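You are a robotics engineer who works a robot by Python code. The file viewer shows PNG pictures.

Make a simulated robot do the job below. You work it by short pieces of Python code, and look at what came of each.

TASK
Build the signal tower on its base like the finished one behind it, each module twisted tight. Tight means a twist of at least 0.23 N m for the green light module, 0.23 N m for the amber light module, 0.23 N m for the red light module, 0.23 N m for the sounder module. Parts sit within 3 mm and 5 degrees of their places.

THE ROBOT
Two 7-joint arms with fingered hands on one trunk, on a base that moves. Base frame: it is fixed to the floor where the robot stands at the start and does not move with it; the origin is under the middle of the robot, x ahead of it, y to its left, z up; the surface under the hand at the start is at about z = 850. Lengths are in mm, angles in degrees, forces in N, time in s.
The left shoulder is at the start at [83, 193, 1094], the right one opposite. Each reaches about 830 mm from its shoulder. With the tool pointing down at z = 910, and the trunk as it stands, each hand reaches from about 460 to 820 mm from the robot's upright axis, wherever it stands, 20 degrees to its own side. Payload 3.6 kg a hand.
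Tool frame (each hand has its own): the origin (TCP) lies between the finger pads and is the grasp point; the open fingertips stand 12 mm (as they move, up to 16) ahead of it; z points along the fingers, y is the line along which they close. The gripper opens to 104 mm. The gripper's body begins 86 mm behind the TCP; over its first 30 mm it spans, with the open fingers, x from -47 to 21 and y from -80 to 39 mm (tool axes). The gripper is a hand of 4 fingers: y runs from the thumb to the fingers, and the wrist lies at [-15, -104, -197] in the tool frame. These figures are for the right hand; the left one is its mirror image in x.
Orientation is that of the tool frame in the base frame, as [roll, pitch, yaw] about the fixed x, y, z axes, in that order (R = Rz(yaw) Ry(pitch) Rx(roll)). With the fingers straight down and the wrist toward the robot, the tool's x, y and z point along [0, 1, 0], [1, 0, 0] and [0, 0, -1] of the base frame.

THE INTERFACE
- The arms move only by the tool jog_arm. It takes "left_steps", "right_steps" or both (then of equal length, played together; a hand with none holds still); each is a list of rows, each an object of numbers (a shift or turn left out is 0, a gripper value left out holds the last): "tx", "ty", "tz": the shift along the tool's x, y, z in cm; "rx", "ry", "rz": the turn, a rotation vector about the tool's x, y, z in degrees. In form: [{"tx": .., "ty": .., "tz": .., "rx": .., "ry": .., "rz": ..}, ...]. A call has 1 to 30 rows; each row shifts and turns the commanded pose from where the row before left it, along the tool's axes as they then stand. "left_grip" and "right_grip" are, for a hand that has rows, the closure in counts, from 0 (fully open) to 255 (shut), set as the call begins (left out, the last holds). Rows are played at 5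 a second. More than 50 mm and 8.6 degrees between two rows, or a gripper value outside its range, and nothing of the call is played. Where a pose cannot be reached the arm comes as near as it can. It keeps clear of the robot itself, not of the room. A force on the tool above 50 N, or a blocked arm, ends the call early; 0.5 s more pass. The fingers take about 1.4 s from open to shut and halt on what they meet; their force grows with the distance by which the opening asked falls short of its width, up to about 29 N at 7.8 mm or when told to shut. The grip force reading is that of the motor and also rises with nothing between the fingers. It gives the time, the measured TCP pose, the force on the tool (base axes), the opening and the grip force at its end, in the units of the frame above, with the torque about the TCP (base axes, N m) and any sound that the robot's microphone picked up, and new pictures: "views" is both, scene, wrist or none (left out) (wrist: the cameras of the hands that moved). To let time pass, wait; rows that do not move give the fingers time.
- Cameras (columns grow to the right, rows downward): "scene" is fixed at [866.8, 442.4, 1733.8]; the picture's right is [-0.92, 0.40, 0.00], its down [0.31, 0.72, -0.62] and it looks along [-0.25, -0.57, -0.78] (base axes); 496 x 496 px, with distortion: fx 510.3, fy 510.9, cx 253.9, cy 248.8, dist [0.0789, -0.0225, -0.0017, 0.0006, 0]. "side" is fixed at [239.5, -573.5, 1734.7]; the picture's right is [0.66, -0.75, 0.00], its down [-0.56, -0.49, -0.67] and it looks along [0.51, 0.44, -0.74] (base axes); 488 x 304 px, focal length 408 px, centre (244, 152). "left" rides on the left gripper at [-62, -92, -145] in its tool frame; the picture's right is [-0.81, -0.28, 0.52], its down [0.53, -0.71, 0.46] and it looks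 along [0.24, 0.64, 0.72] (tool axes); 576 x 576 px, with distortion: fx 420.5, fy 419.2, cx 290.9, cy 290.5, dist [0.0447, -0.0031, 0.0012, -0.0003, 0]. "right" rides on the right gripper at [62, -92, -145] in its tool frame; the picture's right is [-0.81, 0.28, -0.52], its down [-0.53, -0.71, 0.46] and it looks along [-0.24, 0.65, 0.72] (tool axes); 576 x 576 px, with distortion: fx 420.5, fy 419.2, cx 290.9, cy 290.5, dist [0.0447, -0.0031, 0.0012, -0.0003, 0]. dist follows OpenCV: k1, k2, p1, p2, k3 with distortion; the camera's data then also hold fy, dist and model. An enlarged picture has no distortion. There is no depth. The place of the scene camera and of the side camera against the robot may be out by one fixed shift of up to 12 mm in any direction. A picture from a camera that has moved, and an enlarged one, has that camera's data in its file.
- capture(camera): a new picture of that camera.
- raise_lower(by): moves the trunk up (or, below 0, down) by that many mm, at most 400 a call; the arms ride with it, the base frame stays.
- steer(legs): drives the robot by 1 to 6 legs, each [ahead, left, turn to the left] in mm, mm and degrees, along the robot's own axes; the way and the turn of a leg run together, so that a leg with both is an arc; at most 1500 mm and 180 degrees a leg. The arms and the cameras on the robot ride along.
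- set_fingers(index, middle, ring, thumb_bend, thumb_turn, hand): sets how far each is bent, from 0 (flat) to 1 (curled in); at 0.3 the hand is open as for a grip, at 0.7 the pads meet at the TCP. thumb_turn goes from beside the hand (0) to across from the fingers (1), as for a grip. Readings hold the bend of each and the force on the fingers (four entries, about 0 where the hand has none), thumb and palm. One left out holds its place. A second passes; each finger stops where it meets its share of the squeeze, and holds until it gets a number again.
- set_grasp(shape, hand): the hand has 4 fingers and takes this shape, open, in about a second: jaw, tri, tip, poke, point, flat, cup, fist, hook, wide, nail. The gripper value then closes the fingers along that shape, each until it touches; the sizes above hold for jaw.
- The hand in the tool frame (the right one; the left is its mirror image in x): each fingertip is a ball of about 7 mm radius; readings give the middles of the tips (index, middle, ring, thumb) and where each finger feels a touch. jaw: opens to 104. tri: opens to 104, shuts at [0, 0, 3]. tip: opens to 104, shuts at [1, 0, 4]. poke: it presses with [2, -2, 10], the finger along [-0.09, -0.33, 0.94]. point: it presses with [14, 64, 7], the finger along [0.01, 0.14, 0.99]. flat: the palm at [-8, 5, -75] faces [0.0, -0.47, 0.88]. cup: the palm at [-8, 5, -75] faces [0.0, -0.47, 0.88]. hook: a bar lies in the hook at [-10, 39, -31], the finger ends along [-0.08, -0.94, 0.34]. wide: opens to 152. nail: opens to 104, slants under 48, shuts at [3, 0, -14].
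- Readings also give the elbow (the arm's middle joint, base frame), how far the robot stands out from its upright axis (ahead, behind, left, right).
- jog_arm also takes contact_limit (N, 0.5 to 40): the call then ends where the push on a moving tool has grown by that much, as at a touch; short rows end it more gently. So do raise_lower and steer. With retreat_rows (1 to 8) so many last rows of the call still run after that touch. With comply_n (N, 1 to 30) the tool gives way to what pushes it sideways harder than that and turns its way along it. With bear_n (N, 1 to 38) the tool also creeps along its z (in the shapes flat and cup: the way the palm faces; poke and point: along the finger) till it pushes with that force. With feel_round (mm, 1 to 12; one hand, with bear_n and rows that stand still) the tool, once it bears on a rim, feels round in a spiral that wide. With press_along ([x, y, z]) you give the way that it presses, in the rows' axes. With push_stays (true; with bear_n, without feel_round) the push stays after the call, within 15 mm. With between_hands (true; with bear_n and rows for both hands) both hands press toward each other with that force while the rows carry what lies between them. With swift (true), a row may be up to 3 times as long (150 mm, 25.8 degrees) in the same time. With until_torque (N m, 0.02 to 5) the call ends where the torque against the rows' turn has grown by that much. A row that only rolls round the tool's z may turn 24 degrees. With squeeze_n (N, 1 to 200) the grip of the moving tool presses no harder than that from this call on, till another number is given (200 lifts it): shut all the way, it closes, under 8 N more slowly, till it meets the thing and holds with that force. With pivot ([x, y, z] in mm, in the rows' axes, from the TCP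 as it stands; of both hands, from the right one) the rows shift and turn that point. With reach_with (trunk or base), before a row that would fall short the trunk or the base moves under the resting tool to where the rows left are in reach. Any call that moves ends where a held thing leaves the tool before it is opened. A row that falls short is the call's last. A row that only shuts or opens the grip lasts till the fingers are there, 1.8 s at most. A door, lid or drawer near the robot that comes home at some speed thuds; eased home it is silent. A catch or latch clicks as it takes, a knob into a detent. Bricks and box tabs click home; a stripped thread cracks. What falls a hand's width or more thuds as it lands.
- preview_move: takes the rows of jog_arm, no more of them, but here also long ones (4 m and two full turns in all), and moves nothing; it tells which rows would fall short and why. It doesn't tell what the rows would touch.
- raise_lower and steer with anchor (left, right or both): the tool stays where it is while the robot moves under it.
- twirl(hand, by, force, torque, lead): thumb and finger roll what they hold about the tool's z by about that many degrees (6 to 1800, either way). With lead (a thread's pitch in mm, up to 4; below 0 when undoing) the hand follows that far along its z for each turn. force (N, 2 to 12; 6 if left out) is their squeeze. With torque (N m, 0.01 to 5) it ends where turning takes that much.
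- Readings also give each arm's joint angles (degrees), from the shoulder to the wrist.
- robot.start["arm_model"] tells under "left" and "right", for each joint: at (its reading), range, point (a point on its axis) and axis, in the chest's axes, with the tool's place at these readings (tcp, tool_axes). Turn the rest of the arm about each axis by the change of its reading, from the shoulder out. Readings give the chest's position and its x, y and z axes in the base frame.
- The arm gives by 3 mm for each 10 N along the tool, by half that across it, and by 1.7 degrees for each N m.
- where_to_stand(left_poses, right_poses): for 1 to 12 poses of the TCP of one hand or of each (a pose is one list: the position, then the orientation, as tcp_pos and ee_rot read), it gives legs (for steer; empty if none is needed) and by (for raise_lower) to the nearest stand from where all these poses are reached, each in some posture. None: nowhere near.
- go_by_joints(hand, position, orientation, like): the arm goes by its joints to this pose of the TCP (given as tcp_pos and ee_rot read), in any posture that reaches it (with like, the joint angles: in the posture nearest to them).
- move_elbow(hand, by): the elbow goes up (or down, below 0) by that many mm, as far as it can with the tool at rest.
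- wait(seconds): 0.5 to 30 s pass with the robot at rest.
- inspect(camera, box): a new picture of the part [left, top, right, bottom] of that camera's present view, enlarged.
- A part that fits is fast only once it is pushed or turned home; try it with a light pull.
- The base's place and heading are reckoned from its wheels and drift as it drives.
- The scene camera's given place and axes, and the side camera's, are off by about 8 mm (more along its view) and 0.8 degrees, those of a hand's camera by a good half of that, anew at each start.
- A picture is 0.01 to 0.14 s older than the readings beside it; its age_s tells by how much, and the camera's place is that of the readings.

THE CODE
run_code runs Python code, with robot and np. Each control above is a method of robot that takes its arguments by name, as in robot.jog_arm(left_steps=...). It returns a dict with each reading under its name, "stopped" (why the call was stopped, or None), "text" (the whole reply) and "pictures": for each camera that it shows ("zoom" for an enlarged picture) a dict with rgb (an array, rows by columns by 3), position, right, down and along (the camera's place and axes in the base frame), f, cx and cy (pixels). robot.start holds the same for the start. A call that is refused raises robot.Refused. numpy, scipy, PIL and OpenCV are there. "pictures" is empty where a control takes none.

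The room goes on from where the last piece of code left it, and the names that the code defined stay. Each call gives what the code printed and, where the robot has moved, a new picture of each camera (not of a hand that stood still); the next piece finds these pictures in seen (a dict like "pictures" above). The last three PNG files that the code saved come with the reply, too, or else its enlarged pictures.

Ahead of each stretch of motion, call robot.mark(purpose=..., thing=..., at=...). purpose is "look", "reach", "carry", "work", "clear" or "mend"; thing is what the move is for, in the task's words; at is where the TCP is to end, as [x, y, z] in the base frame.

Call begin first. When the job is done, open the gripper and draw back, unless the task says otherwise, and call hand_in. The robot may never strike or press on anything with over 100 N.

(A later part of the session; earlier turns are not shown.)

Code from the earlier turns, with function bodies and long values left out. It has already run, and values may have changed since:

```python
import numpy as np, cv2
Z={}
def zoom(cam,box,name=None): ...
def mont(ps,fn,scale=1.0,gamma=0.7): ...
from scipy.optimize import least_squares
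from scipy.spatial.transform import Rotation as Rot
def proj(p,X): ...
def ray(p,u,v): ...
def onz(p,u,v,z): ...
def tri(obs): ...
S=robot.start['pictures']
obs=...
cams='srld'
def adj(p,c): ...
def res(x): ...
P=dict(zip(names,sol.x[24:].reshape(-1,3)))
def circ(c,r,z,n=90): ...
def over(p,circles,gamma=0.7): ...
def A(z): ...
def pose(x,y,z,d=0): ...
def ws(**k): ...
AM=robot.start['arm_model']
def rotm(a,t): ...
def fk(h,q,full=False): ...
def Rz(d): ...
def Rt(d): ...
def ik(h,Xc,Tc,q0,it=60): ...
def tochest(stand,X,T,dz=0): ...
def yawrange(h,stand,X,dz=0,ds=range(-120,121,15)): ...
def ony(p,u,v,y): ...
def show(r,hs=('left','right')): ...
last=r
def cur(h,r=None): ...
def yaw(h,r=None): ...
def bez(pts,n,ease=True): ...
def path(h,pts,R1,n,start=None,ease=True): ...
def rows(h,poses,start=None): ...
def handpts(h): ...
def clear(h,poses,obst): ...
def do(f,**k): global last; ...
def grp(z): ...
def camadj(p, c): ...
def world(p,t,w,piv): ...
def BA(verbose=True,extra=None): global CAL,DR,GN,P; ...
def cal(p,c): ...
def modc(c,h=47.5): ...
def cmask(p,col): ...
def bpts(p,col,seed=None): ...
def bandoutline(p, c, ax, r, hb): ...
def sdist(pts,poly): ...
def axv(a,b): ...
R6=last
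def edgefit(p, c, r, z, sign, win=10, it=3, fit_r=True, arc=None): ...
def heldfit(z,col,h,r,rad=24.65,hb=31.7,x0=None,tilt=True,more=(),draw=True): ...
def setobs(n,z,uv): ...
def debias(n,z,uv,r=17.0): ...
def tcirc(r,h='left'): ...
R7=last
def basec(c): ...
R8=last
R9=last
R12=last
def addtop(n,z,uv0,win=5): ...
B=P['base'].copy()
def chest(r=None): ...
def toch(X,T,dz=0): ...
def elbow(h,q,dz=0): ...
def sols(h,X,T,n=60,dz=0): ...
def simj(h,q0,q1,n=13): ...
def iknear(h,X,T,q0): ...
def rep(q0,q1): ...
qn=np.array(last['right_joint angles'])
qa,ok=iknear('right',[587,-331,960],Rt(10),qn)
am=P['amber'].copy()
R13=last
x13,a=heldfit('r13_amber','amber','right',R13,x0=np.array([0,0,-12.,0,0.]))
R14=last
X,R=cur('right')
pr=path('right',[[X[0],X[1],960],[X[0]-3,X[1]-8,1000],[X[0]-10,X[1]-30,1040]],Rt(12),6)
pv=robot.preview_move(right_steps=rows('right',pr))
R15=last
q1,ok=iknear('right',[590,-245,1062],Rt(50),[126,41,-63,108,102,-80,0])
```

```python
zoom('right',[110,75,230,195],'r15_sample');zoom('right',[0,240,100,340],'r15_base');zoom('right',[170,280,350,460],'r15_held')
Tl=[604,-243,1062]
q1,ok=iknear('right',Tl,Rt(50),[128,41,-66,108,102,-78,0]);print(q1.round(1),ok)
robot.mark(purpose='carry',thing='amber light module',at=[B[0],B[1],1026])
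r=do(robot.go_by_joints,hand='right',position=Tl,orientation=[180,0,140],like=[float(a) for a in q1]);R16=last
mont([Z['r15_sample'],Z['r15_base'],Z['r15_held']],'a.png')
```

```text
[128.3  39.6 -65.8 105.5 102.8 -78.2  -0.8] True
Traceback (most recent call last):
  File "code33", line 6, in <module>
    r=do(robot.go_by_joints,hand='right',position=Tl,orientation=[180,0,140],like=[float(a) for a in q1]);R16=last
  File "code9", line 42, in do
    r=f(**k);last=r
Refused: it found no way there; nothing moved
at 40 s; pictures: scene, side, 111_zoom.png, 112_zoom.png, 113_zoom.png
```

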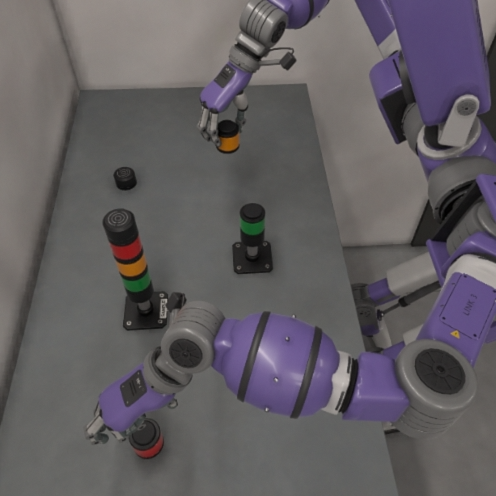

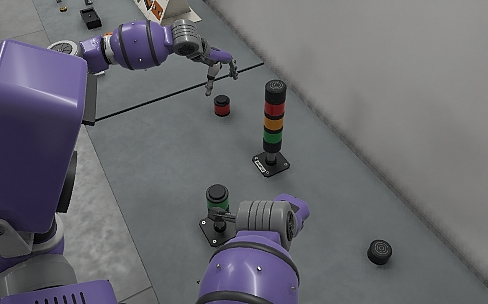

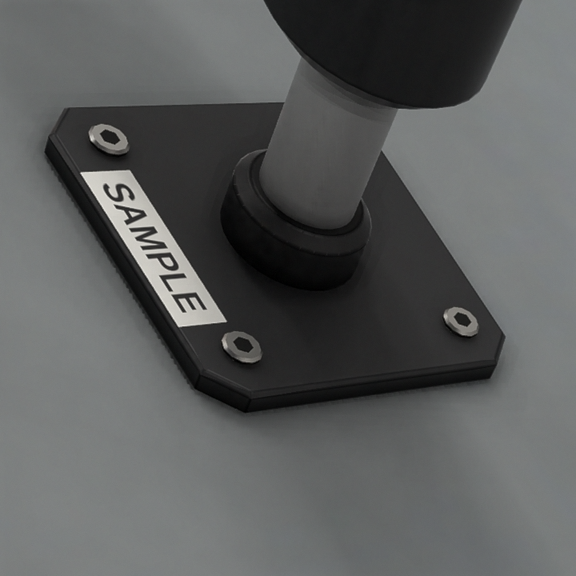

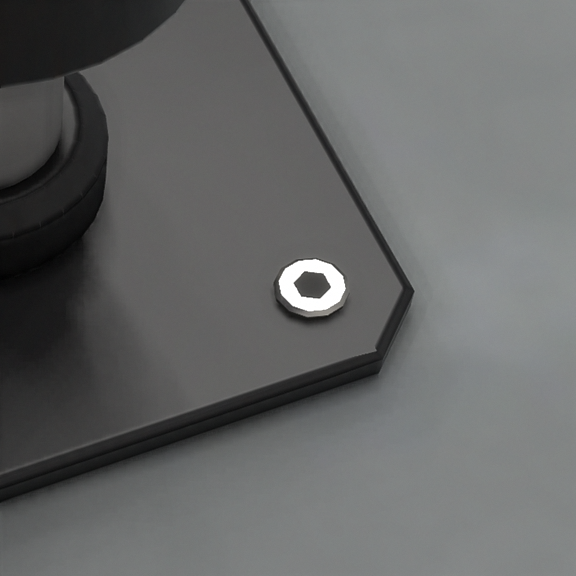

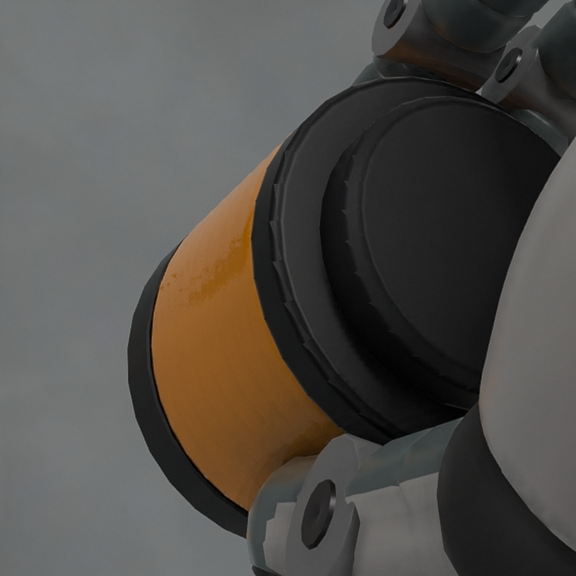

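```python
def stats(q0,q1,n=21):
    o=simj('right',q0,q1,n);X0,X1=o[0][0],o[-1][0];d=X1-X0
    dev=max(np.linalg.norm(X-X0-d*np.clip((X-X0)@d/(d@d+1e-9),0,1)) for X,_,_,_ in o)
    tilt=max(np.degrees(np.arccos(np.clip(-T[2,2],-1,1))) for _,T,_,_ in o);sink=min(X0[2],X1[2])-min(X[2] for X,_,_,_ in o)
    return round(dev),round(tilt),round(sink),clear('right',[(a,b) for a,b,_,_ in o],{'tower':(B,25,1003)})['tower']
qn=np.array(last['right_joint angles'])
for T_,d in[([604,-243,1062],50),([604,-250,1085],50),([590,-290,1075],45),([580,-330,1070],35),([575,-360,1060],25)]:
    for j1 in(100,115,130):
        q,ok=iknear('right',T_,Rt(d),[j1,40,-(j1-62),110,95,-85,5]);print(T_,d,q.round(0),ok,stats(qn,q))
```

```text
[604, -243, 1062] 50 [113.  31. -44. 106.  92. -94.   1.] True (177, 22, 33, 48)
[604, -243, 1062] 50 [119.  35. -53. 105.  96. -87.   1.] True (173, 23, 25, 48)
[604, -243, 1062] 50 [127.  39. -64. 105. 102. -80.  -1.] True (169, 25, 17, 48)
[604, -250, 1085] 50 [116.  30. -43. 103.  93. -96.   1.] True (181, 23, 19, 71)
[604, -250, 1085] 50 [122.  35. -52. 103.  98. -90.  -0.] True (177, 24, 12, 71)
[604, -250, 1085] 50 [129.  39. -63. 103. 104. -82.  -2.] True (173, 26, 5, 71)
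[590, -290, 1075] 45 [113.  37. -41. 106.  94. -96.   1.] True (180, 20, 18, 66)
[590, -290, 1075] 45 [119.  42. -50. 106.  98. -89.   1.] True (176, 21, 11, 66)
[590, -290, 1075] 45 [128.  46. -62. 106. 104. -82.  -1.] True (172, 22, 5, 66)
[580, -330, 1070] 35 [111.  44. -39. 110.  91. -96.   6.] True (181, 16, 14, 88)
[580, -330, 1070] 35 [118.  49. -50. 109.  96. -89.   6.] True (178, 18, 9, 88)
[580, -330, 1070] 35 [127.  53. -62. 109. 101. -81.   5.] True (176, 19, 5, 88)
[575, -360, 1060] 25 [109.  49. -39. 112.  88. -95.  12.] True (184, 14, 17, 116)
[575, -360, 1060] 25 [117.  54. -50. 112.  92. -88.  12.] True (181, 15, 12, 116)
[575, -360, 1060] 25 [127.  58. -63. 112.  97. -81.  12.] True (179, 17, 9, 116)
at 40 s; pictures: none, as the robot has not moved
```

```python
done=False
for T_,d,j1 in[([604,-250,1085],50,115),([590,-290,1075],45,115),([580,-330,1070],35,105),([575,-360,1060],25,100)]:
    q,ok=iknear('right',T_,Rt(d),[j1,40,-(j1-62),110,95,-85,5])
    try:
        r=do(robot.go_by_joints,hand='right',position=T_,orientation=[180,0,90+d],like=[float(a) for a in q]);done=True;R16=last;print('went',T_,d);break
    except robot.Refused as e:print(T_,d,e)
```

```text
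[604, -250, 1085] 50 it found no way there; nothing moved
[590, -290, 1075] 45 it found no way there; nothing moved
[580, -330, 1070] 35 it found no way there; nothing moved
[575, -360, 1060] 25 it found no way there; nothing moved
at 40 s; pictures: scene, side
```

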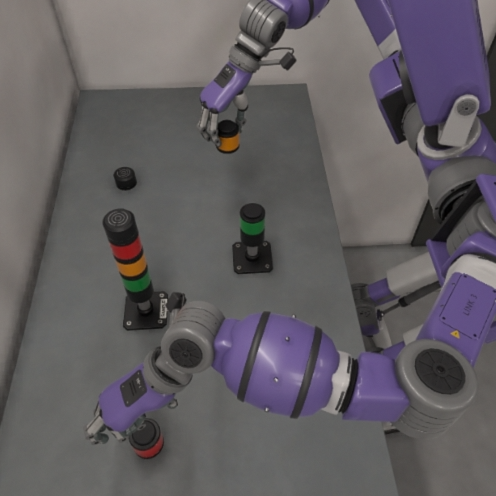

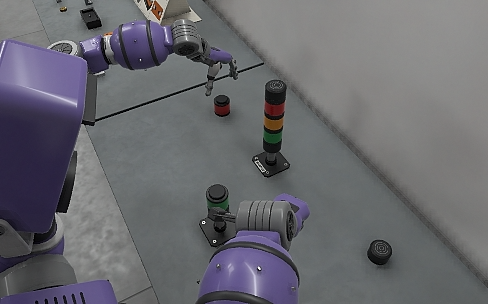

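```python
sc=cal(S['scene'],'s');nv=np.array([0.9415,-0.337]);lv=np.array([0.337,0.9415])
for uv,z in[((307,84),850),((80,90),850),((350,247),0),((410,245),0)]:
    X=onz(sc,*uv,z);print(uv,X.round(0),'ahead',round(X[:2]@nv),'lateral',round(X[:2]@lv))
print(last['robot x, y, heading'],last['stands out'])
def ikb(h,Xc,Tc,q0,lim):
    keep=AM[h]['range'];AM[h]['range']=lim
    try:return ik(h,Xc,Tc,q0,50)
    finally:AM[h]['range']=keep
limR=[[-62,80],[92,143],[-143,143],[8,140],[-160,160],[-111,-15],[-168,168]]
limL=[[60,166],[-19,88],[-143,143],[8,140],[-160,160],[-112,-15],[-168,168]]
def yr(h,stand,X,ds=range(-120,121,10)):
    s=''
    for d in ds:
        Xc,Tc=tochest(stand,X,Rt(d));ok=False
        for q0 in([[0,135,40,120,95,-45,30+d*-0.8],[-40,135,90,110,80,-70,30-d*0.8]] if h=='right' else [[140,40,-90,115,80,-80,np.clip(100+d,-100,150)],[120,40,-70,70,60,-70,40+d]]):
            q,ok=ikb(h,Xc,Tc,q0,limR if h=='right' else limL)
            if ok:break
        s+=('0' if d==0 else '#') if ok else ('|' if d==0 else '.')
    return s
tg2=[('right','t2',[598,-180,1028]),('right','t4',[598,-180,1120]),('right','snd',[787,-511,870]),('left','red',[913,107,880]),('left','t3',[598,-180,1078])]
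for s_,th in[(80,0),(130,0),(60,10),(100,8),(0,18)]:
    st=(171.6+s_*0.347,-45.2+s_*0.938,-20.3+th);print(s_,th)
    for h,n,X in tg2:print('  ',h.ljust(5),n.ljust(4),yr(h,st,X))
```

```text
(307, 84) [ 198. -697.  850.] ahead 421 lateral -589
(80, 90) [ 808. -923.  850.] ahead 1072 lateral -597
(350, 247) [ -72. -653.   -0.] ahead 152 lateral -639
(410, 245) [-313. -560.    0.] ahead -107 lateral -632
[172.0, -45.4, -20.4] [713.0, 279.0, 512.0, 504.0]
80 0
   right t2   ...........#0#########...
   right t4   ...........#0########....
   right snd  ............|............
   left  red  ..##########0##########..
   left  t3   ############0###.........
130 0
   right t2   ........####0###########.
   right t4   .........###0##########..
   right snd  ............|............
   left  red  .###########0##########..
   left  t3   ############0###.........
60 10
   right t2   .........###0############
   right t4   .........###0############
   right snd  ....########0##..........
   left  red  ....########0########....
   left  t3   ############0####........
100 8
   right t2   .......#####0############
   right t4   ........####0############
   right snd  .....#######0#...........
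   left  red  ...#########0########....
   left  t3   ############0###.........
0 18
   right t2   .........###0############
   right t4   ..........##0############
   right snd  ...#########0####........
   left  red  .......#####0######......
   left  t3   ############0####........
at 40 s; pictures: none, as the robot has not moved
```

```python
hd=-20.4;fw=np.array([np.cos(np.radians(hd)),np.sin(np.radians(hd))]);lt=np.array([-fw[1],fw[0]]);o0=np.array([172,-45.4])
for s_,th,b in[(65,11,16),(55,13,18),(70,12,18)]:
    o=o0+s_*lt-b*fw;st=(o[0],o[1],hd+th);Xr=np.r_[o,0]+Rz(th)@(cur('right')[0]-np.r_[o0,0])
    print(s_,th,b,'right tcp rides to',Xr.round(0),round(np.linalg.norm(Xr[:2]-B[:2])))
    for h,n,X in tg2+[('right','sndH',[787,-511,960]),('left','redH',[913,107,963])]:print('  ',h.ljust(5),n.ljust(4),yr(h,st,X))
```

```text
65 11 16 right tcp rides to [ 637. -213. 1042.] 51
   right t2   ........####0############
   right t4   ........####0############
   right snd  .....#######0##..........
   left  red  .....#######0#######.....
   left  t3   ############0####........
   right sndH .....#######0##..........
   left  redH .....#######0#######.....
55 13 18 right tcp rides to [ 639. -205. 1042.] 48
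   right t2   ........####0############
   right t4   ........####0############
   right snd  ....########0##..........
   left  red  ......######0######......
   left  t3   ############0####........
   right sndH ....########0##..........
   left  redH ......######0######......
70 12 18 right tcp rides to [ 641. -199. 1042.] 47
   right t2   .......#####0############
   right t4   ........####0############
   right snd  ....########0##..........
   left  red  .....#######0######......
   left  t3   ############0####........
   right sndH .....#######0#...........
   left  redH ......######0######......
at 40 s; pictures: none, as the robot has not moved
```

```python
robot.mark(purpose='carry',thing='amber light module',at=[637,-213,1042])
r=do(robot.steer,legs=[[-10,66,11]],anchor='left');R17=last;print(last['robot x, y, heading'],last['stands out'])
```

```text
t: 42.7
left_tcp_pos: [911.1, 113.7, 963.0]
left_ee_rot: [-180.0, 0.1, 90.6]
left_contact_force: [-0.2, -0.7, 0.0]
left_torque: [0.01, 0.05, 0.01]
left_finger_gap: 92.2
left_grasp_force: 0.1
left_shape: tri
left_bend: [0.35, 0.34, 0.95, 0.34, 0.98]
left_finger forces: [0.0, 0.1, 0.0, 0.1, 0.0, 0.1]
left_fingertips: [[-9.3, 52.8, 4.2], [9.2, 52.7, 4.0], [25.1, -7.2, -56.3], [0.6, -54.1, 3.9]]
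left_joint angles: [133.7, 33.8, -95.7, 69.2, 71.1, -67.6, 49.3]
left_elbow: [580.4, 309.4, 1138.9]
right_tcp_pos: [642.1, -208.8, 1039.6]
right_ee_rot: [-179.6, -0.4, 113.3]
right_contact_force: [-0.2, 0.1, -0.6]
right_torque: [0.01, -0.01, -0.03]
right_finger_gap: 34.5
right_grasp_force: 28.6
right_shape: tri
right_bend: [0.56, 0.57, 1.0, 0.55, 1.0]
right_finger forces: [15.5, 12.8, 0.1, 0.0, 28.0, 0.0]
right_fingertips: [[8.7, 25.1, 4.8], [-9.3, 24.4, 3.5], [-24.7, -4.8, -64.8], [0.2, -32.5, 3.3]]
right_touch: [[6.3, 21.5, 3.5], [-7.8, 20.8, 4.2], -, [0.6, -27.0, 2.9]]
right_joint angles: [2.0, 127.3, 45.9, 117.3, 108.4, -48.2, 23.0]
right_elbow: [318.6, -431.5, 1258.6]
trunk travel left (down, up): [-323.0, 213.0]
chest position: [244.6, 13.0, 1103.4]
[179.0, 23.3, -8.6] [785.0, 280.0, 411.0, 505.0]
at 43 s; pictures: scene, right, left, side
```

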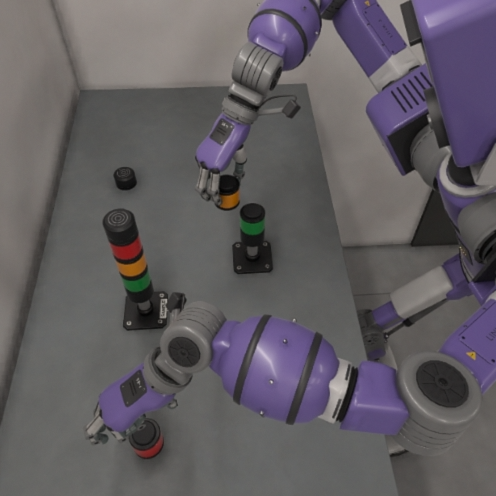

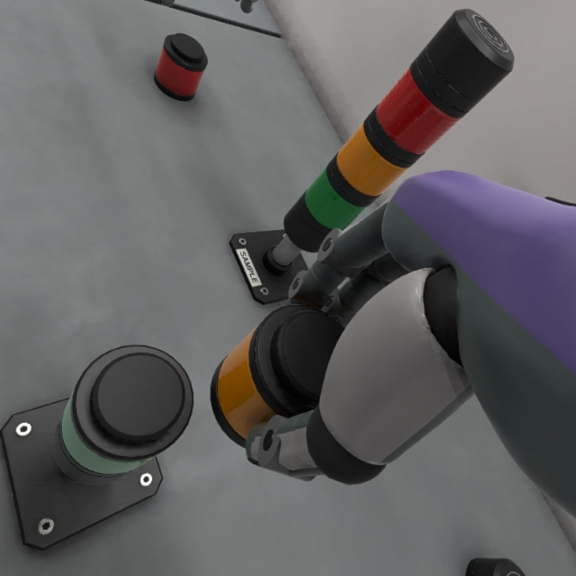

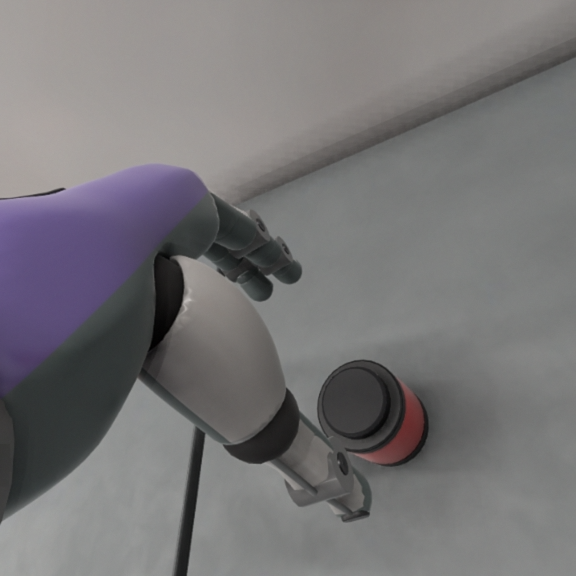

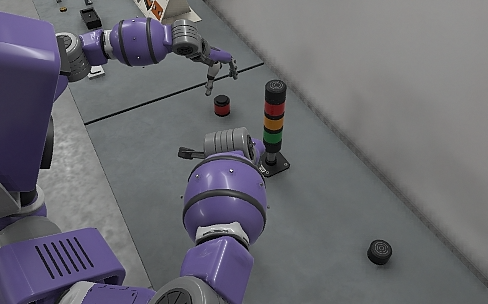

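```python
zoom('right',[50,335,205,490],'r17_top');zoom('right',[0,385,175,560],'r17_base');zoom('right',[215,220,305,310],'r17_sample');zoom('right',[136,22,226,112],'r17_red');zoom('right',[440,0,530,90],'r17_stop');zoom('right',[170,280,350,460],'r17_held')
zoom('left',[303,343,443,483],'l17_red')
mont([Z['r17_top'],Z['r17_base'],Z['r17_sample']],'a.png');mont([Z['r17_red'],Z['r17_stop'],Z['l17_red']],'b.png')
```

```text
at 43 s; pictures: a.png, b.png
```

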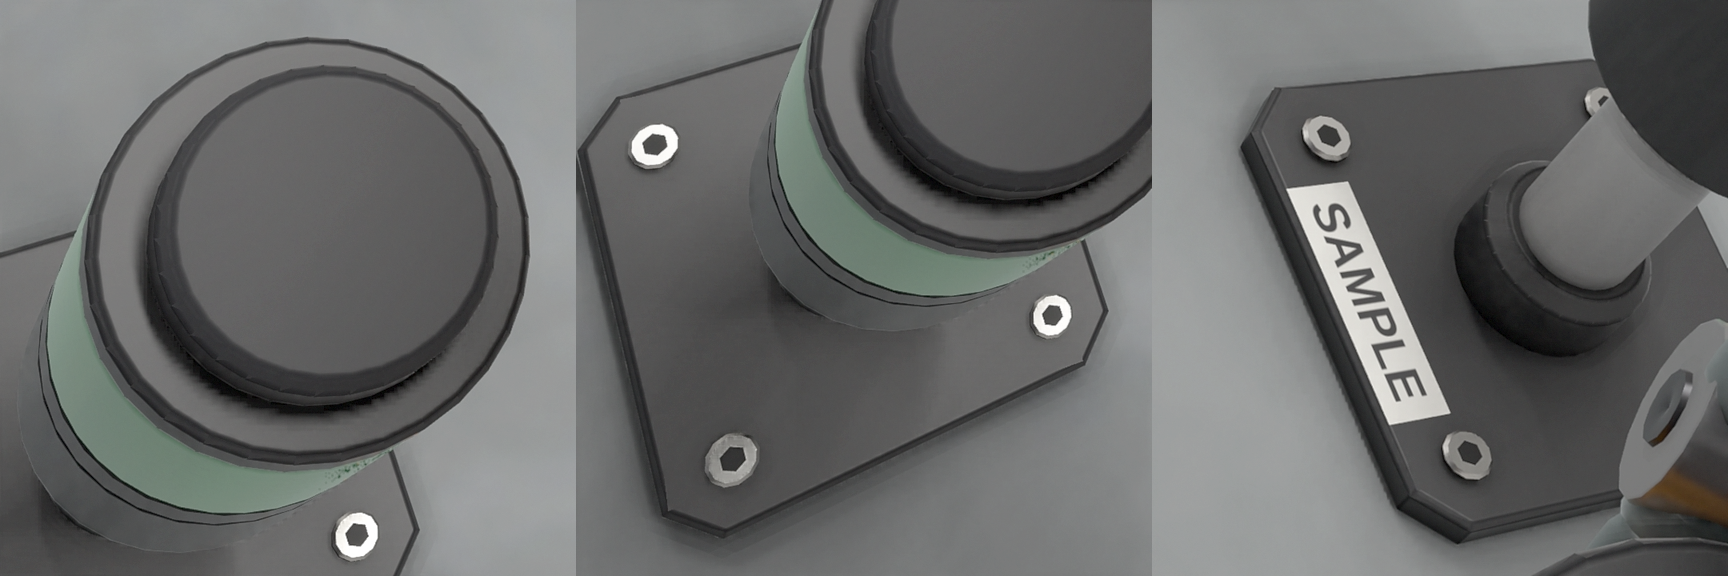

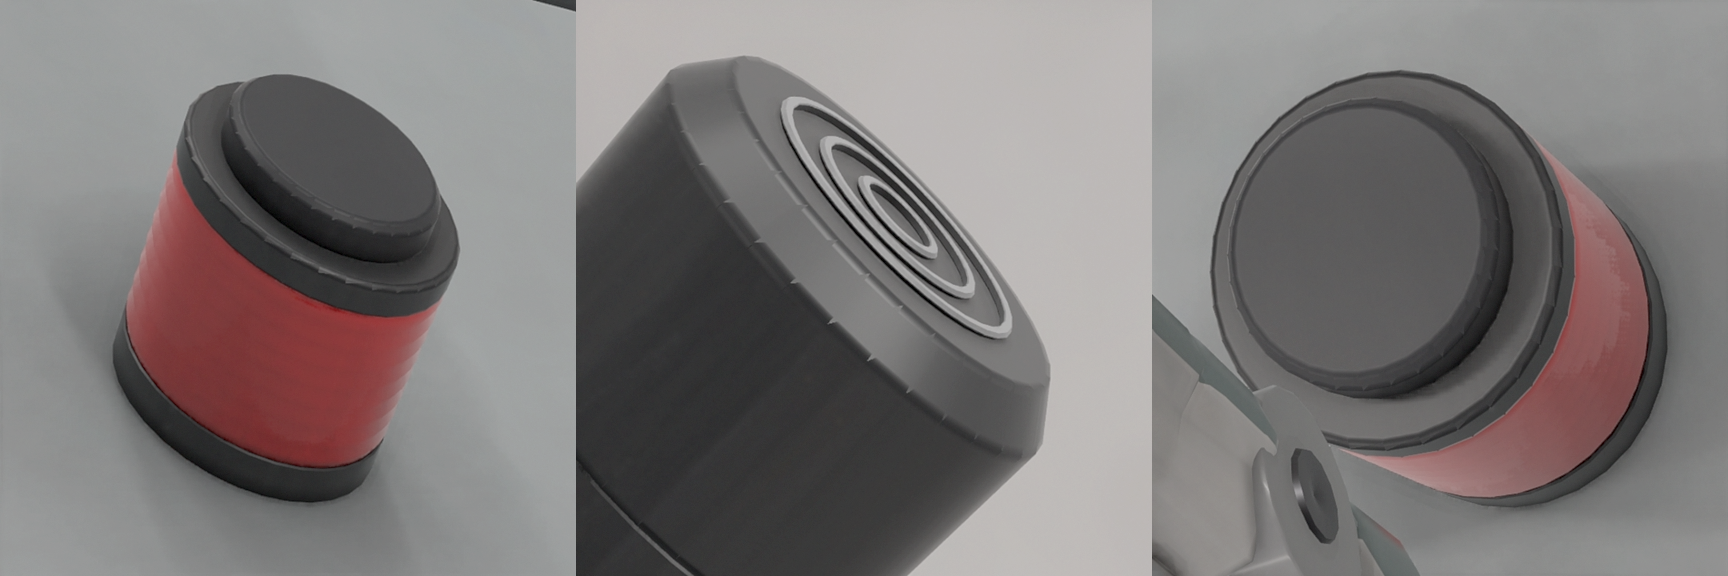

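```python
DR2=np.zeros(3);PV=np.array([170,-45,0.])
def gnum(g):return int(g[1:]) if len(g)>1 else 0
def frame(p,z,D,D2):
    g=grp(z)
    if z[0] in'sd' or gnum(g)==0:p=world(p,np.r_[D[:2],0],[0,0,D[2]],PV)
    if z[0] in'sd' or gnum(g)<17:p=world(p,np.r_[D2[:2],0],[0,0,D2[2]],PV)
    return p
def cal(p,c):
    p=camadj(p,CAL[cams.index(c)])
    return frame(p,c,DR,DR2) if c in'sd' else p
AX=['base']
def BA(verbose=True,only=None):
    global CAL,P,DR,DR2,GN
    names=list(obs);groups=sorted({grp(z) for n in names for z,_,_ in obs[n] if z[0] in'lr'})
    X0=np.array([P[n] for n in names]);ng=len(groups)
    def unpack(x):return x[:24].reshape(4,6),x[24:27],x[27:30],x[30:30+6*ng].reshape(-1,6),x[30+6*ng:].reshape(-1,3)
    def res(x,parts=False):
        C,D,D2,G,Q=unpack(x);r=[];cc={};pr={}
        for n,X in zip(names,Q):
            for z,u,v in obs[n]:
                if z not in cc:
                    p=camadj(Z[z],C[cams.index(z[0])]);g=grp(z)
                    if g in groups:p=world(p,G[groups.index(g),:3],G[groups.index(g),3:],p['position'])
                    cc[z]=frame(p,z,D,D2)
                e=(proj(cc[z],X)[0]-[u,v]);r+=list(e/1.5);pr[n,z]=e
        for i,c in enumerate(cams):
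            r+=list(C[i,:3]/(7 if c in'sd' else 2.7))+list(C[i,3:]/(0.5 if c in'sd' else 0.28))
        r+=list(D/[5,5,0.6])+list(D2/[5,5,0.6]);r+=list((G/[.4,.4,.4,.07,.07,.07]).ravel())
        g=lambda n:Q[names.index(n)]
        for L in(['A','B','C','D','b1','b2','b3','b4'],['green','red','amber']):
            zs=np.array([g(n)[2] for n in L]);r+=list((zs-zs.mean())/0.2)
        for i,a in enumerate(AX):
            r+=list((np.mean([g(n) for n in['b1','b2','b3','b4']],0)-g(a))[:2]/(0.2+0.15*i))
            if i:r.append((g(a)[2]-g('base')[2]-48.2*i)/0.6)
        r+=list((np.mean([g(n) for n in'ABCD'],0)-g('sample'))[:2]/0.2)
        return pr if parts else np.array(r)
    x0=np.r_[CAL.ravel(),DR,DR2,np.concatenate([GN.get(g,np.zeros(6)) for g in groups]),X0.ravel()]
    sol=least_squares(res,x0,max_nfev=12)
    CAL,DR,DR2,G,Q=unpack(sol.x);P.update(zip(names,Q));GN=dict(zip(groups,G))
    sd=np.sqrt(np.diag(np.linalg.inv(sol.jac.T@sol.jac)))
    if verbose:
        print('cost',round(sol.cost,1),'drift',DR.round(2),DR2.round(2));print(CAL.round(2))
        for n,s in zip(names,sd[30+6*ng:].reshape(-1,3)):
            if len(n)>2 or n[0]=='t':print(n,P[n].round(1),s.round(1))
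        print({k:v.round(1).tolist() for k,v in res(sol.x,True).items() if np.abs(v).max()>2.5})
        print({k:v.round(2).tolist() for k,v in GN.items() if gnum(k)>=17})
obs['A']+=[('r15_sample',110,137),('r17_sample',1328-1152,135)];obs['B']+=[('r15_sample',244,345),('r17_sample',1468-1152,454)];obs['C']+=[('r15_sample',462,320)]
obs['b1']+=[('r15_base',312,285),('r17_base',1052-576,315)];obs['b2']+=[('r17_base',733-576,459)];obs['b3']+=[('r17_base',654-576,145)]
obs['sample']+=[('r17_stop',899-576,213)]
addtop('red','r17_red',(338,148));addtop('red','l17_red',(1358-1152,240))
P['t1']=np.array([600.6,-176,1002.]);obs['t1']=[];AX.append('t1');addtop('t1','r17_top',(333,224))
BA()
x17,a=heldfit('r17_held','amber','right',R17,x0=np.array([0,-2,-13.,0,0.]))
x15,b=heldfit('r15_held','amber','right',R15,x0=np.array([0,-2,-13.,0,0.]))
print(tcirc(R15,'right'),tcirc(R17,'right'),tcirc(R14,'right'))
p=cal(Z['r17_top'],'r');print(edgefit(p,P['t1'],17,P['t1'][2],+1,win=8)[:2])
mont([a,over(p,modc(P['t1'])[:3])],'a.png',gamma=1)
```

```text
red r17_red [915.54 116.18  16.8 ] 0.21 [338.5 149.4]
red l17_red [914.13 116.36  17.05] 0.031 [200.7 235.2]
t1 r17_top [ 601.6  -174.57   17.15] 0.029 [338.9 218.2]
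cost 31.2 drift [-0.16 -2.15 -0.62] [1.91 1.05 0.61]
[[ 1.83  0.87  1.57 -0.26  0.15 -0.28]
 [ 0.92 -0.34  0.54  0.25 -0.58 -0.05]
 [-3.04  2.9  -1.3  -0.03 -0.2  -0.18]
 [ 0.76  3.37  6.74 -0.2  -0.47 -0.22]]
green [814.2  -9.1 905.3] [0.8 0.7 1.9]
red [913.8 115.9 905.3] [0.8 0.7 1.9]
amber [ 592.1 -325.6  905.3] [1.  0.9 1.9]
base [ 601.4 -174.4  954.9] [0.8 0.8 1.9]
snd [ 793.5 -503.   885.5] [1.3 1.1 2. ]
sample [ 848.7 -134.4 1128.1] [0.9 0.7 1.8]
t1 [ 601.3 -174.3 1003. ] [0.8 0.7 2. ]
{('base', 'd2_base'): [0.4, -2.9]}
{'l17': [-0.12, -0.14, -0.1, -0.02, 0.02, -0.0], 'r17': [0.11, 0.13, -0.09, 0.05, 0.03, 0.0]}
r17_held band top in tool, tilt [  1.96  -2.51 -13.21  -2.2   -0.44] med 0.43
r15_held band top in tool, tilt [  0.85  -1.12 -11.08  -1.83  -0.73] med 0.37
[-0.48 -2.54] [ 0.55 -2.48] [-0.1  -2.11]
(array([ 601.36359619, -174.55831578,   17.00108931]), np.float64(0.03022669028031899))
at 43 s; pictures: a.png
```

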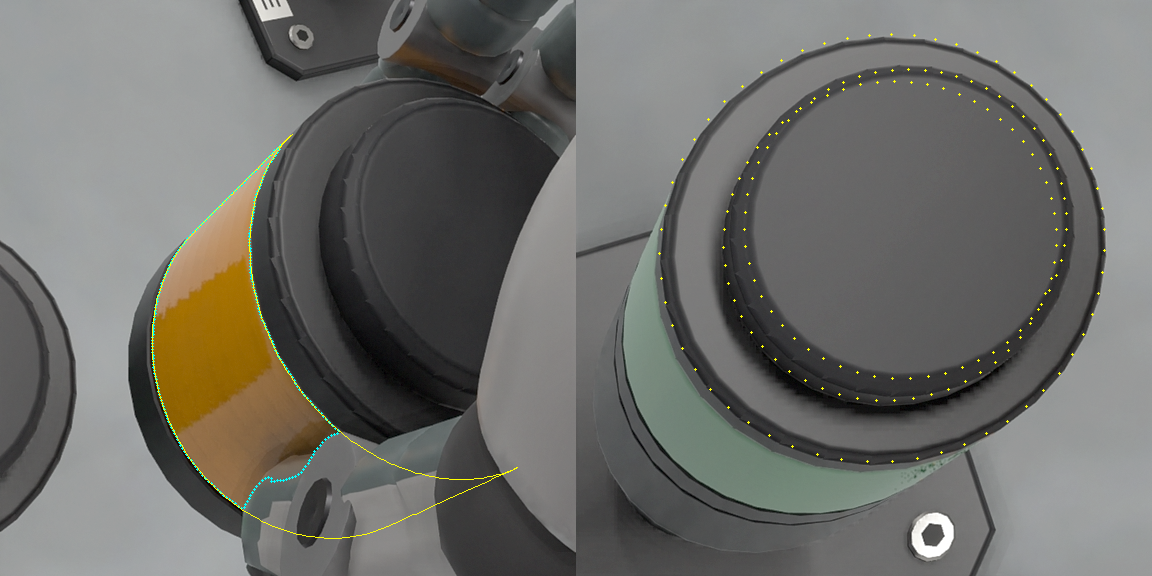

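```python
def seatpose(axis_xy,z,d,off,tilt):
    a=axv(*tilt);v=np.cross(a,[0,0,1.]);Rc=Rot.from_rotvec(v).as_matrix() # Rc@a = ez
    R=Rt(d)@Rc;X=np.r_[axis_xy,0]-R@np.asarray(off,float);X[2]=z;return X,R
tiltA=(-1.8,-0.5);offA=[-0.2,-2.4,29];T1=P['t1'].copy()
Xh,Rh=seatpose(T1[:2],1040,65,offA,tiltA);print(Xh,Rh@axv(*tiltA))
robot.mark(purpose='carry',thing='amber light module',at=[Xh[0],Xh[1],1026.5])
X,R=cur('right')
pr=path('right',[[X[0]-12,X[1]+10,1050],[Xh[0]+2,Xh[1]-2,1050],Xh],Rh,7)
def twistposes(X,R,axis_xy,angs):
    c=np.r_[axis_xy,0];return [(c+Rz(-a)@(X-c),Rz(-a)@R) for a in angs]
full=pr+[(Xh-[0,0,14],Rh)]+twistposes(Xh-[0,0,14],Rh,T1[:2],np.arange(1,14)*8)
pv=robot.preview_move(right_steps=rows('right',full));print(pv['text']);assert 'every row is in reach' in pv['text']
r=do(robot.jog_arm,right_steps=rows('right',pr)+[{}]);R18=last
def look(h,k,box=None):
    c=h[0];zoom(h,box or([126,290,306,470] if h=='right' else [270,290,450,470]),f'{c}{k}')
    X,_=cur(h)
    for cam,cc in(('side','d'),('scene','s')):
        u,v=proj(cal(S[cam],cc),X-[0,0,20])[0];zoom(cam,[int(u-40),int(v-(25 if cc=='d' else 40)),int(u+40),int(v+(25 if cc=='d' else 40))],f'{cc}{k}')
look('right',18)
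x18,a=heldfit('r18','amber','right',R18,x0=np.array([0,-2,-13.,0,0.]))
X,R=cur('right');print('bottom centre - axis',(X+R@(x18[:3]+42*axv(*x18[3:]))-T1).round(2),'axis',(R@axv(*x18[3:])).round(3))
mont([over(cal(Z['r18'],'r'),[(T1,25,T1[2]-7.5),(T1,24.65,T1[2]-12.5),(T1,24.65,T1[2]-44.2)]),over(Z['d18'],[]),over(Z['s18'],[])],'a.png',gamma=1)
```

```text
[ 602.885932   -172.65825738 1040.        ] [ 0.00000439 -0.00000375 -1.        ]
every row is in reach
right fingertips at the last pose, as now bent (base frame): [[627.0, -185.0, 1023.0], [614.0, -199.0, 1022.0], [581.0, -194.0, 1090.0], [577.0, -156.0, 1023.0]]
t: 44.4
right_tcp_pos: [603.0, -171.1, 1039.1]
right_ee_rot: [179.0, -1.6, 155.1]
right_contact_force: [0.0, -0.2, -0.1]
right_torque: [0.0, 0.0, 0.03]
right_finger_gap: 34.4
right_grasp_force: 28.8
right_shape: tri
right_bend: [0.56, 0.57, 1.0, 0.55, 1.0]
right_finger forces: [16.9, 14.0, 0.0, 0.0, 29.2, 0.0]
right_fingertips: [[8.7, 25.1, 4.8], [-7.4, 24.2, 4.7], [-24.7, -4.8, -64.8], [0.2, -32.5, 3.3]]
right_touch: [[8.0, 20.3, 4.0], [-7.7, 19.7, 4.7], -, [1.4, -27.7, 2.5]]
right_joint angles: [-12.3, 123.6, 61.3, 111.9, 134.1, -57.3, -29.3]
right_elbow: [339.0, -445.5, 1214.1]
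right joints allow a turn about the tool's z of: [120.0, -80.0]
trunk travel left (down, up): [-323.0, 213.0]
chest position: [244.6, 12.8, 1103.4]
r18 band top in tool, tilt [  2.89  -4.6  -12.89  -1.64  -0.51] med 0.34
bottom centre - axis [-2.49  0.2   6.96] axis [ 0.004  0.007 -1.   ]
at 44 s; pictures: scene, right, side, a.png
```

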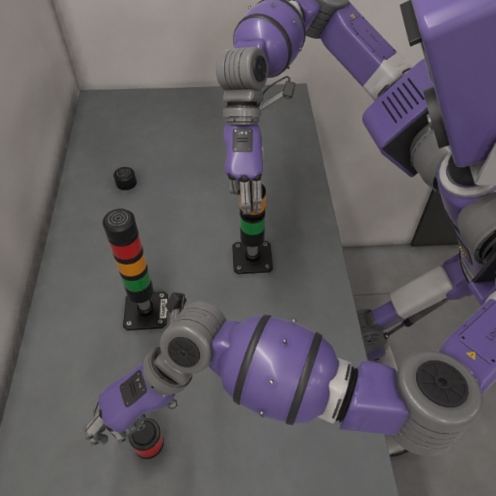

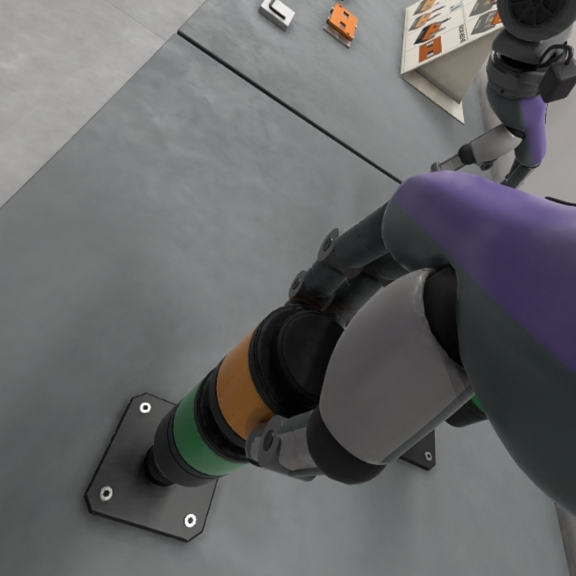

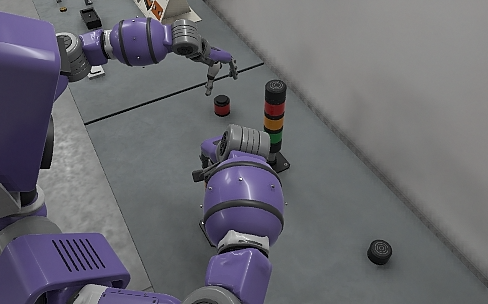

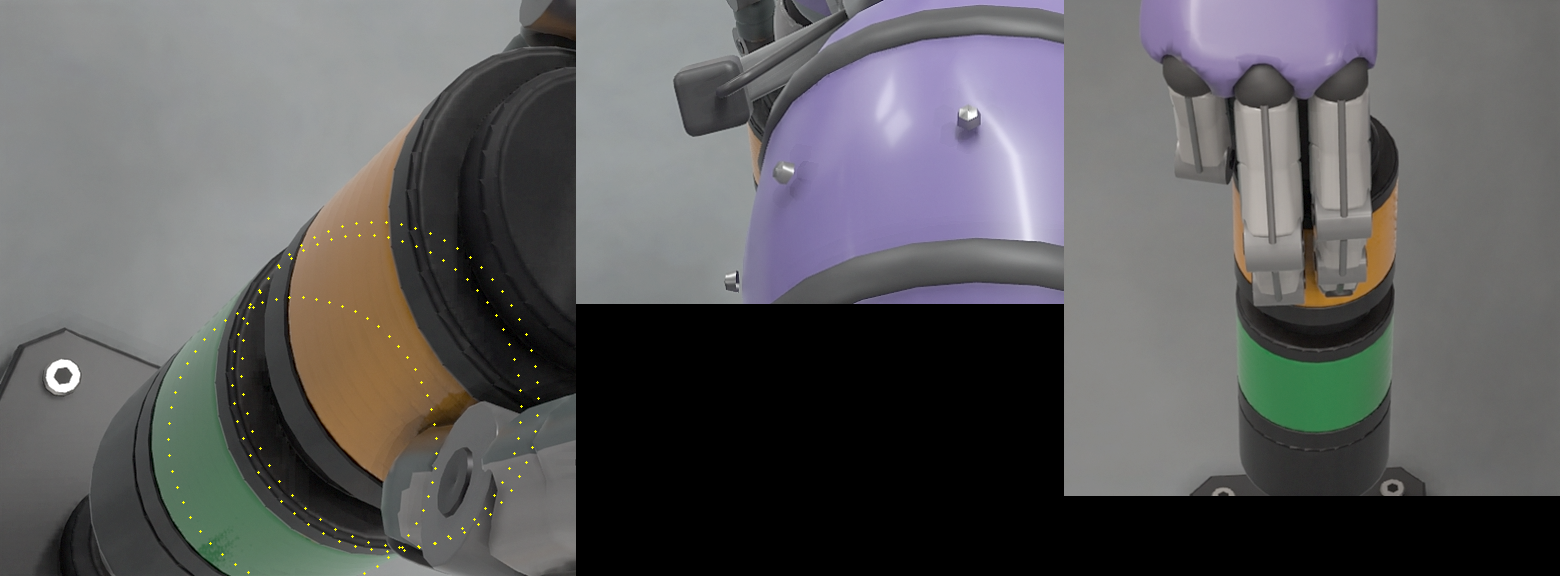

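```python
for z,h,rr in[('r12_amber','right',R12),('r13_amber','right',R13),('r15_held','right',R15),('r17_held','right',R17),('r18','right',R18),('l6_held','left',R6),('l7','left',R7),('l8','left',R8),('l9','left',R9)]:
    X,R=cur(h,rr);print(z,(R.T@(Z[z]['position']-X)).round(2),(R.T@Z[z]['along']).round(4))
def bandfit(z,col,c0,ax=np.array([0,0,1.]),zs=0.3):
    p=cal(Z[z],z[0]);pts=bpts(p,col)
    s=least_squares(lambda x:np.r_[sdist(pts,bandoutline(p,x,ax,24.65,31.7)),(x[2]-c0[2])/zs*5],np.array(c0,float),loss='cauchy');return s.x,np.median(np.abs(s.fun))
zoom('right',[126,330,306,510],'r18_g');zoom('right',[70,380,240,550],'r18_base')
gx,e=bandfit('r18_g','green',T1-[0,0,12.5]);print('green band',(gx-T1).round(2),e)
X,R=cur('right');bot=X+R@(x18[:3]+42*axv(*x18[3:]));print('amber bottom - green axis',(bot-gx)[:2].round(2))
gs,e=bandfit('s18','green',T1-[0,0,12.5]);print('scene green',(gs-T1).round(2),e)
mont([Z['r18_base'],Z['s18']],'a.png',scale=1.5)
```

```text
r12_amber [  60.81  -91.06 -143.77] [-0.2432  0.6434  0.7259]
r13_amber [  59.91  -90.6  -144.76] [-0.2434  0.6441  0.7251]
r15_held [  61.29  -89.94 -143.26] [-0.246   0.6425  0.7257]
r17_held [  62.18  -91.72 -144.83] [-0.2444  0.6461  0.7231]
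r18 [  62.82  -92.9  -145.25] [-0.2437  0.6427  0.7265]
l6_held [ -63.14  -90.51 -144.27] [0.2421 0.647  0.723 ]
l7 [ -62.74  -90.31 -142.71] [0.2438 0.6439 0.7252]
l8 [ -63.32  -89.93 -142.4 ] [0.2451 0.6448 0.724 ]
l9 [ -61.    -90.7  -144.73] [0.2453 0.6446 0.7241]
green band [ -2.67  -0.54 -12.5 ] 0.300783015892071
amber bottom - green axis [0.19 0.75]
scene green [  0.15  -0.2  -12.5 ] 0.653903200868569
at 44 s; pictures: a.png
```

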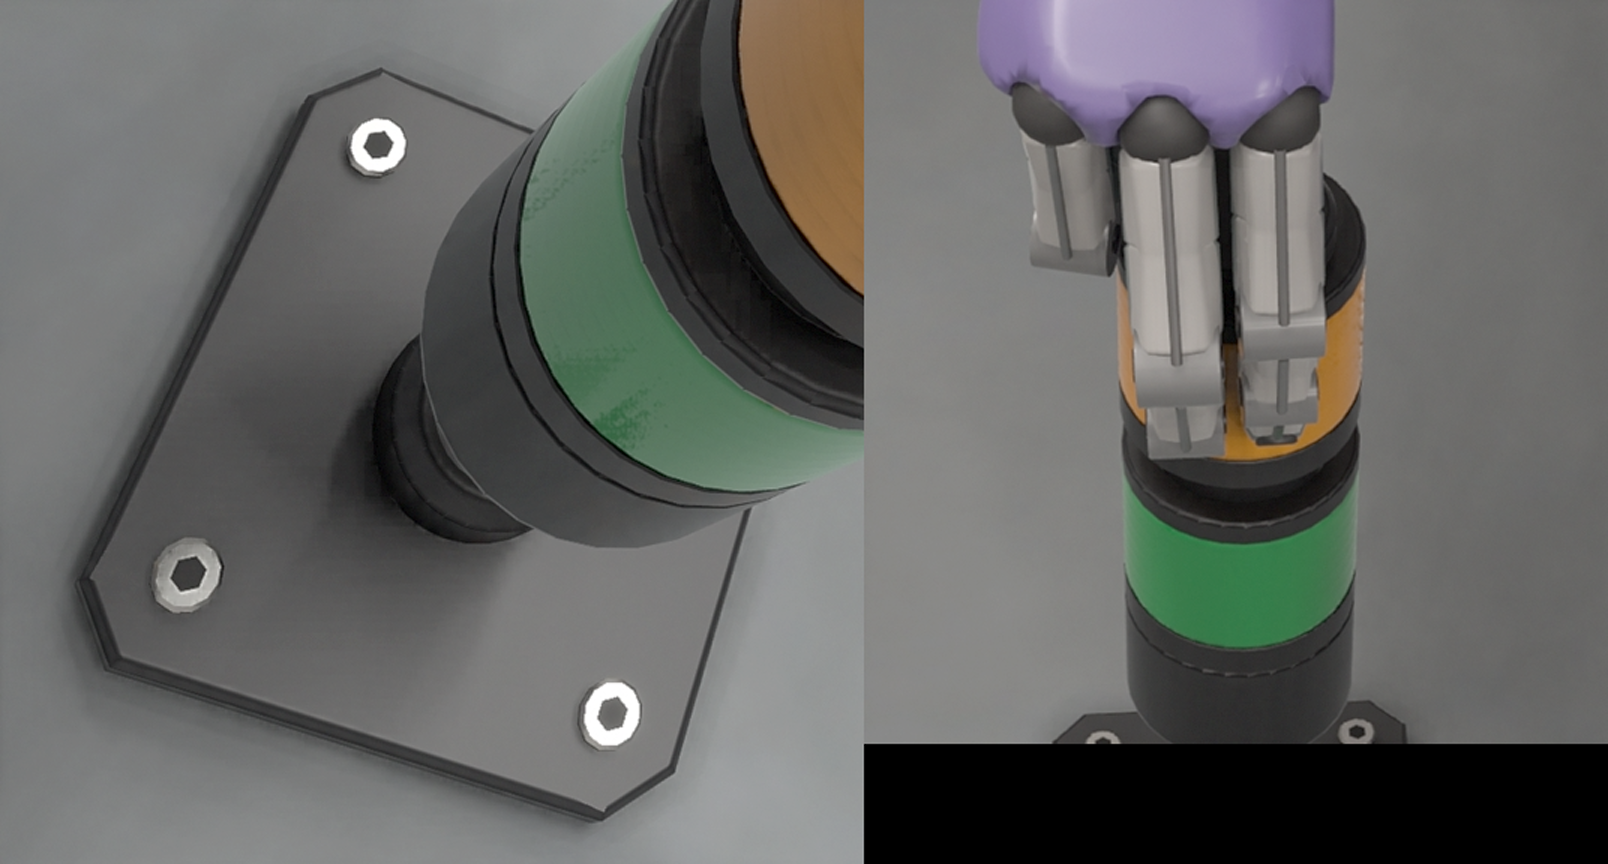

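```python
aA=axv(*tiltA)
def down(a,steps):return [dict(tx=float(a[0]*s/10),ty=float(a[1]*s/10),tz=float(a[2]*s/10)) for s in steps]
def turn(a,steps):return [dict(rx=float(a[0]*s),ry=float(a[1]*s),rz=float(a[2]*s)) for s in steps]
robot.mark(purpose='carry',thing='amber light module',at=[Xh[0],Xh[1],1027])
r=do(robot.jog_arm,right_steps=down(aA,[3.5,3.5]+[2]*6),contact_limit=5);R19=last;print(tcirc(last,'right'))
look('right',19);mont([Z['r19'],Z['s19']],'a.png')
```

```text
t: 46.2
right_tcp_pos: [601.7, -172.5, 1028.5]
right_ee_rot: [179.6, -1.6, 155.1]
right_contact_force: [-0.5, -0.4, 0.6]
right_torque: [-0.05, 0.0, 0.02]
right_finger_gap: 34.4
right_grasp_force: 28.9
right_shape: tri
right_bend: [0.56, 0.57, 1.0, 0.55, 1.0]
right_finger forces: [17.4, 14.4, 0.0, 0.0, 29.9, 0.0]
right_fingertips: [[8.7, 25.1, 4.8], [-7.4, 24.2, 4.7], [-24.7, -4.8, -64.8], [0.2, -32.5, 3.3]]
right_touch: [[7.6, 20.8, 3.6], [-7.2, 19.2, 3.7], -, [0.2, -28.2, 2.9]]
right_joint angles: [-12.9, 123.5, 60.4, 112.8, 132.9, -56.3, -29.2]
right_elbow: [340.7, -447.1, 1217.0]
right joints allow a turn about the tool's z of: [120.0, -90.0]
trunk travel left (down, up): [-323.0, 213.0]
chest position: [244.5, 13.0, 1103.4]
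stopped in row 7 (right hand): the force on the tool changed by as much as was asked; the commanded pose now lies on the row's line, as far along as the tool got
[ 2.88 -3.55]
at 46 s; pictures: scene, right, side, a.png
```

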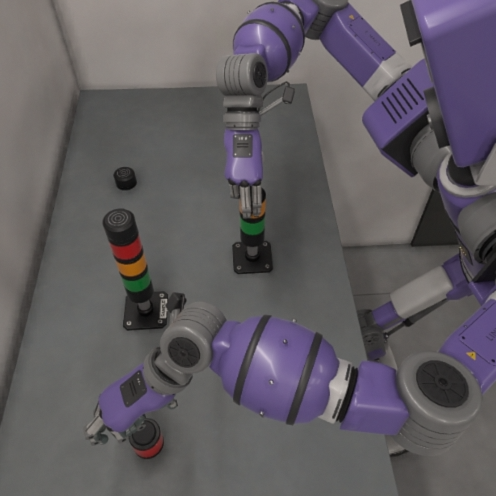

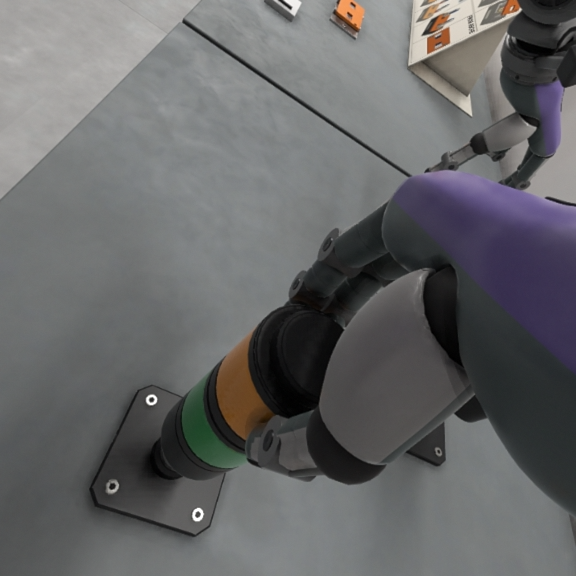

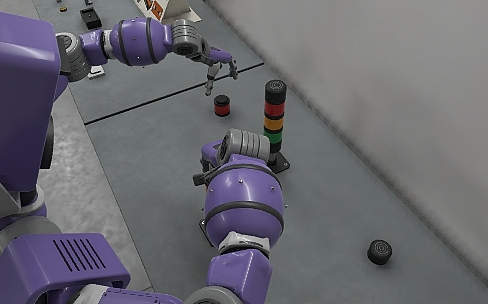

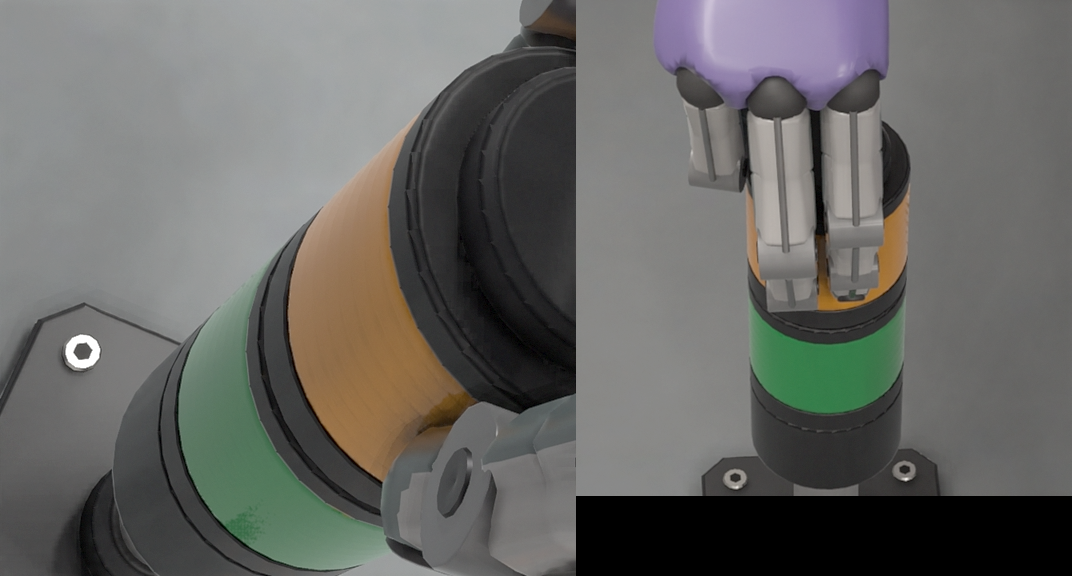

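```python
robot.mark(purpose='work',thing='amber light module',at=last['right_tcp_pos'])
pvA=[0.8,-2.7,0]
r=do(robot.jog_arm,right_steps=turn(aA,[3]+[5]*14+[3]*5),pivot=pvA,bear_n=5,until_torque=0.17);R20=last
print('turned',yaw('right',R19)-yaw('right'))
```

```text
t: 51.0
right_tcp_pos: [600.7, -175.4, 1027.4]
right_ee_rot: [179.4, -2.0, 75.3]
right_contact_force: [-1.2, -2.4, -0.9]
right_torque: [-0.04, 0.03, 0.1]
right_finger_gap: 34.3
right_grasp_force: 29.3
right_shape: tri
right_bend: [0.57, 0.57, 1.0, 0.57, 1.0]
right_finger forces: [16.9, 13.1, 0.0, 0.1, 30.0, 0.1]
right_fingertips: [[9.6, 23.7, 3.9], [-8.7, 24.3, 4.7], [-24.7, -4.8, -64.8], [-0.2, -31.4, 3.1]]
right_touch: [[8.2, 21.5, 3.6], [-6.9, 20.5, 4.4], -, [0.2, -28.1, 2.9]]
right_joint angles: [14.4, 143.6, 39.0, 133.1, 91.6, -53.2, 89.7]
right_elbow: [310.3, -364.8, 1333.0]
right joints allow a turn about the tool's z of: [50.0, -170.0]
trunk travel left (down, up): [-323.0, 213.0]
chest position: [244.4, 12.6, 1103.4]
stopped in row 18 (right hand): the torque grew by the amount asked; the commanded pose is now the measured one
turned 79.79999999999998
at 51 s; pictures: scene, right, side
```

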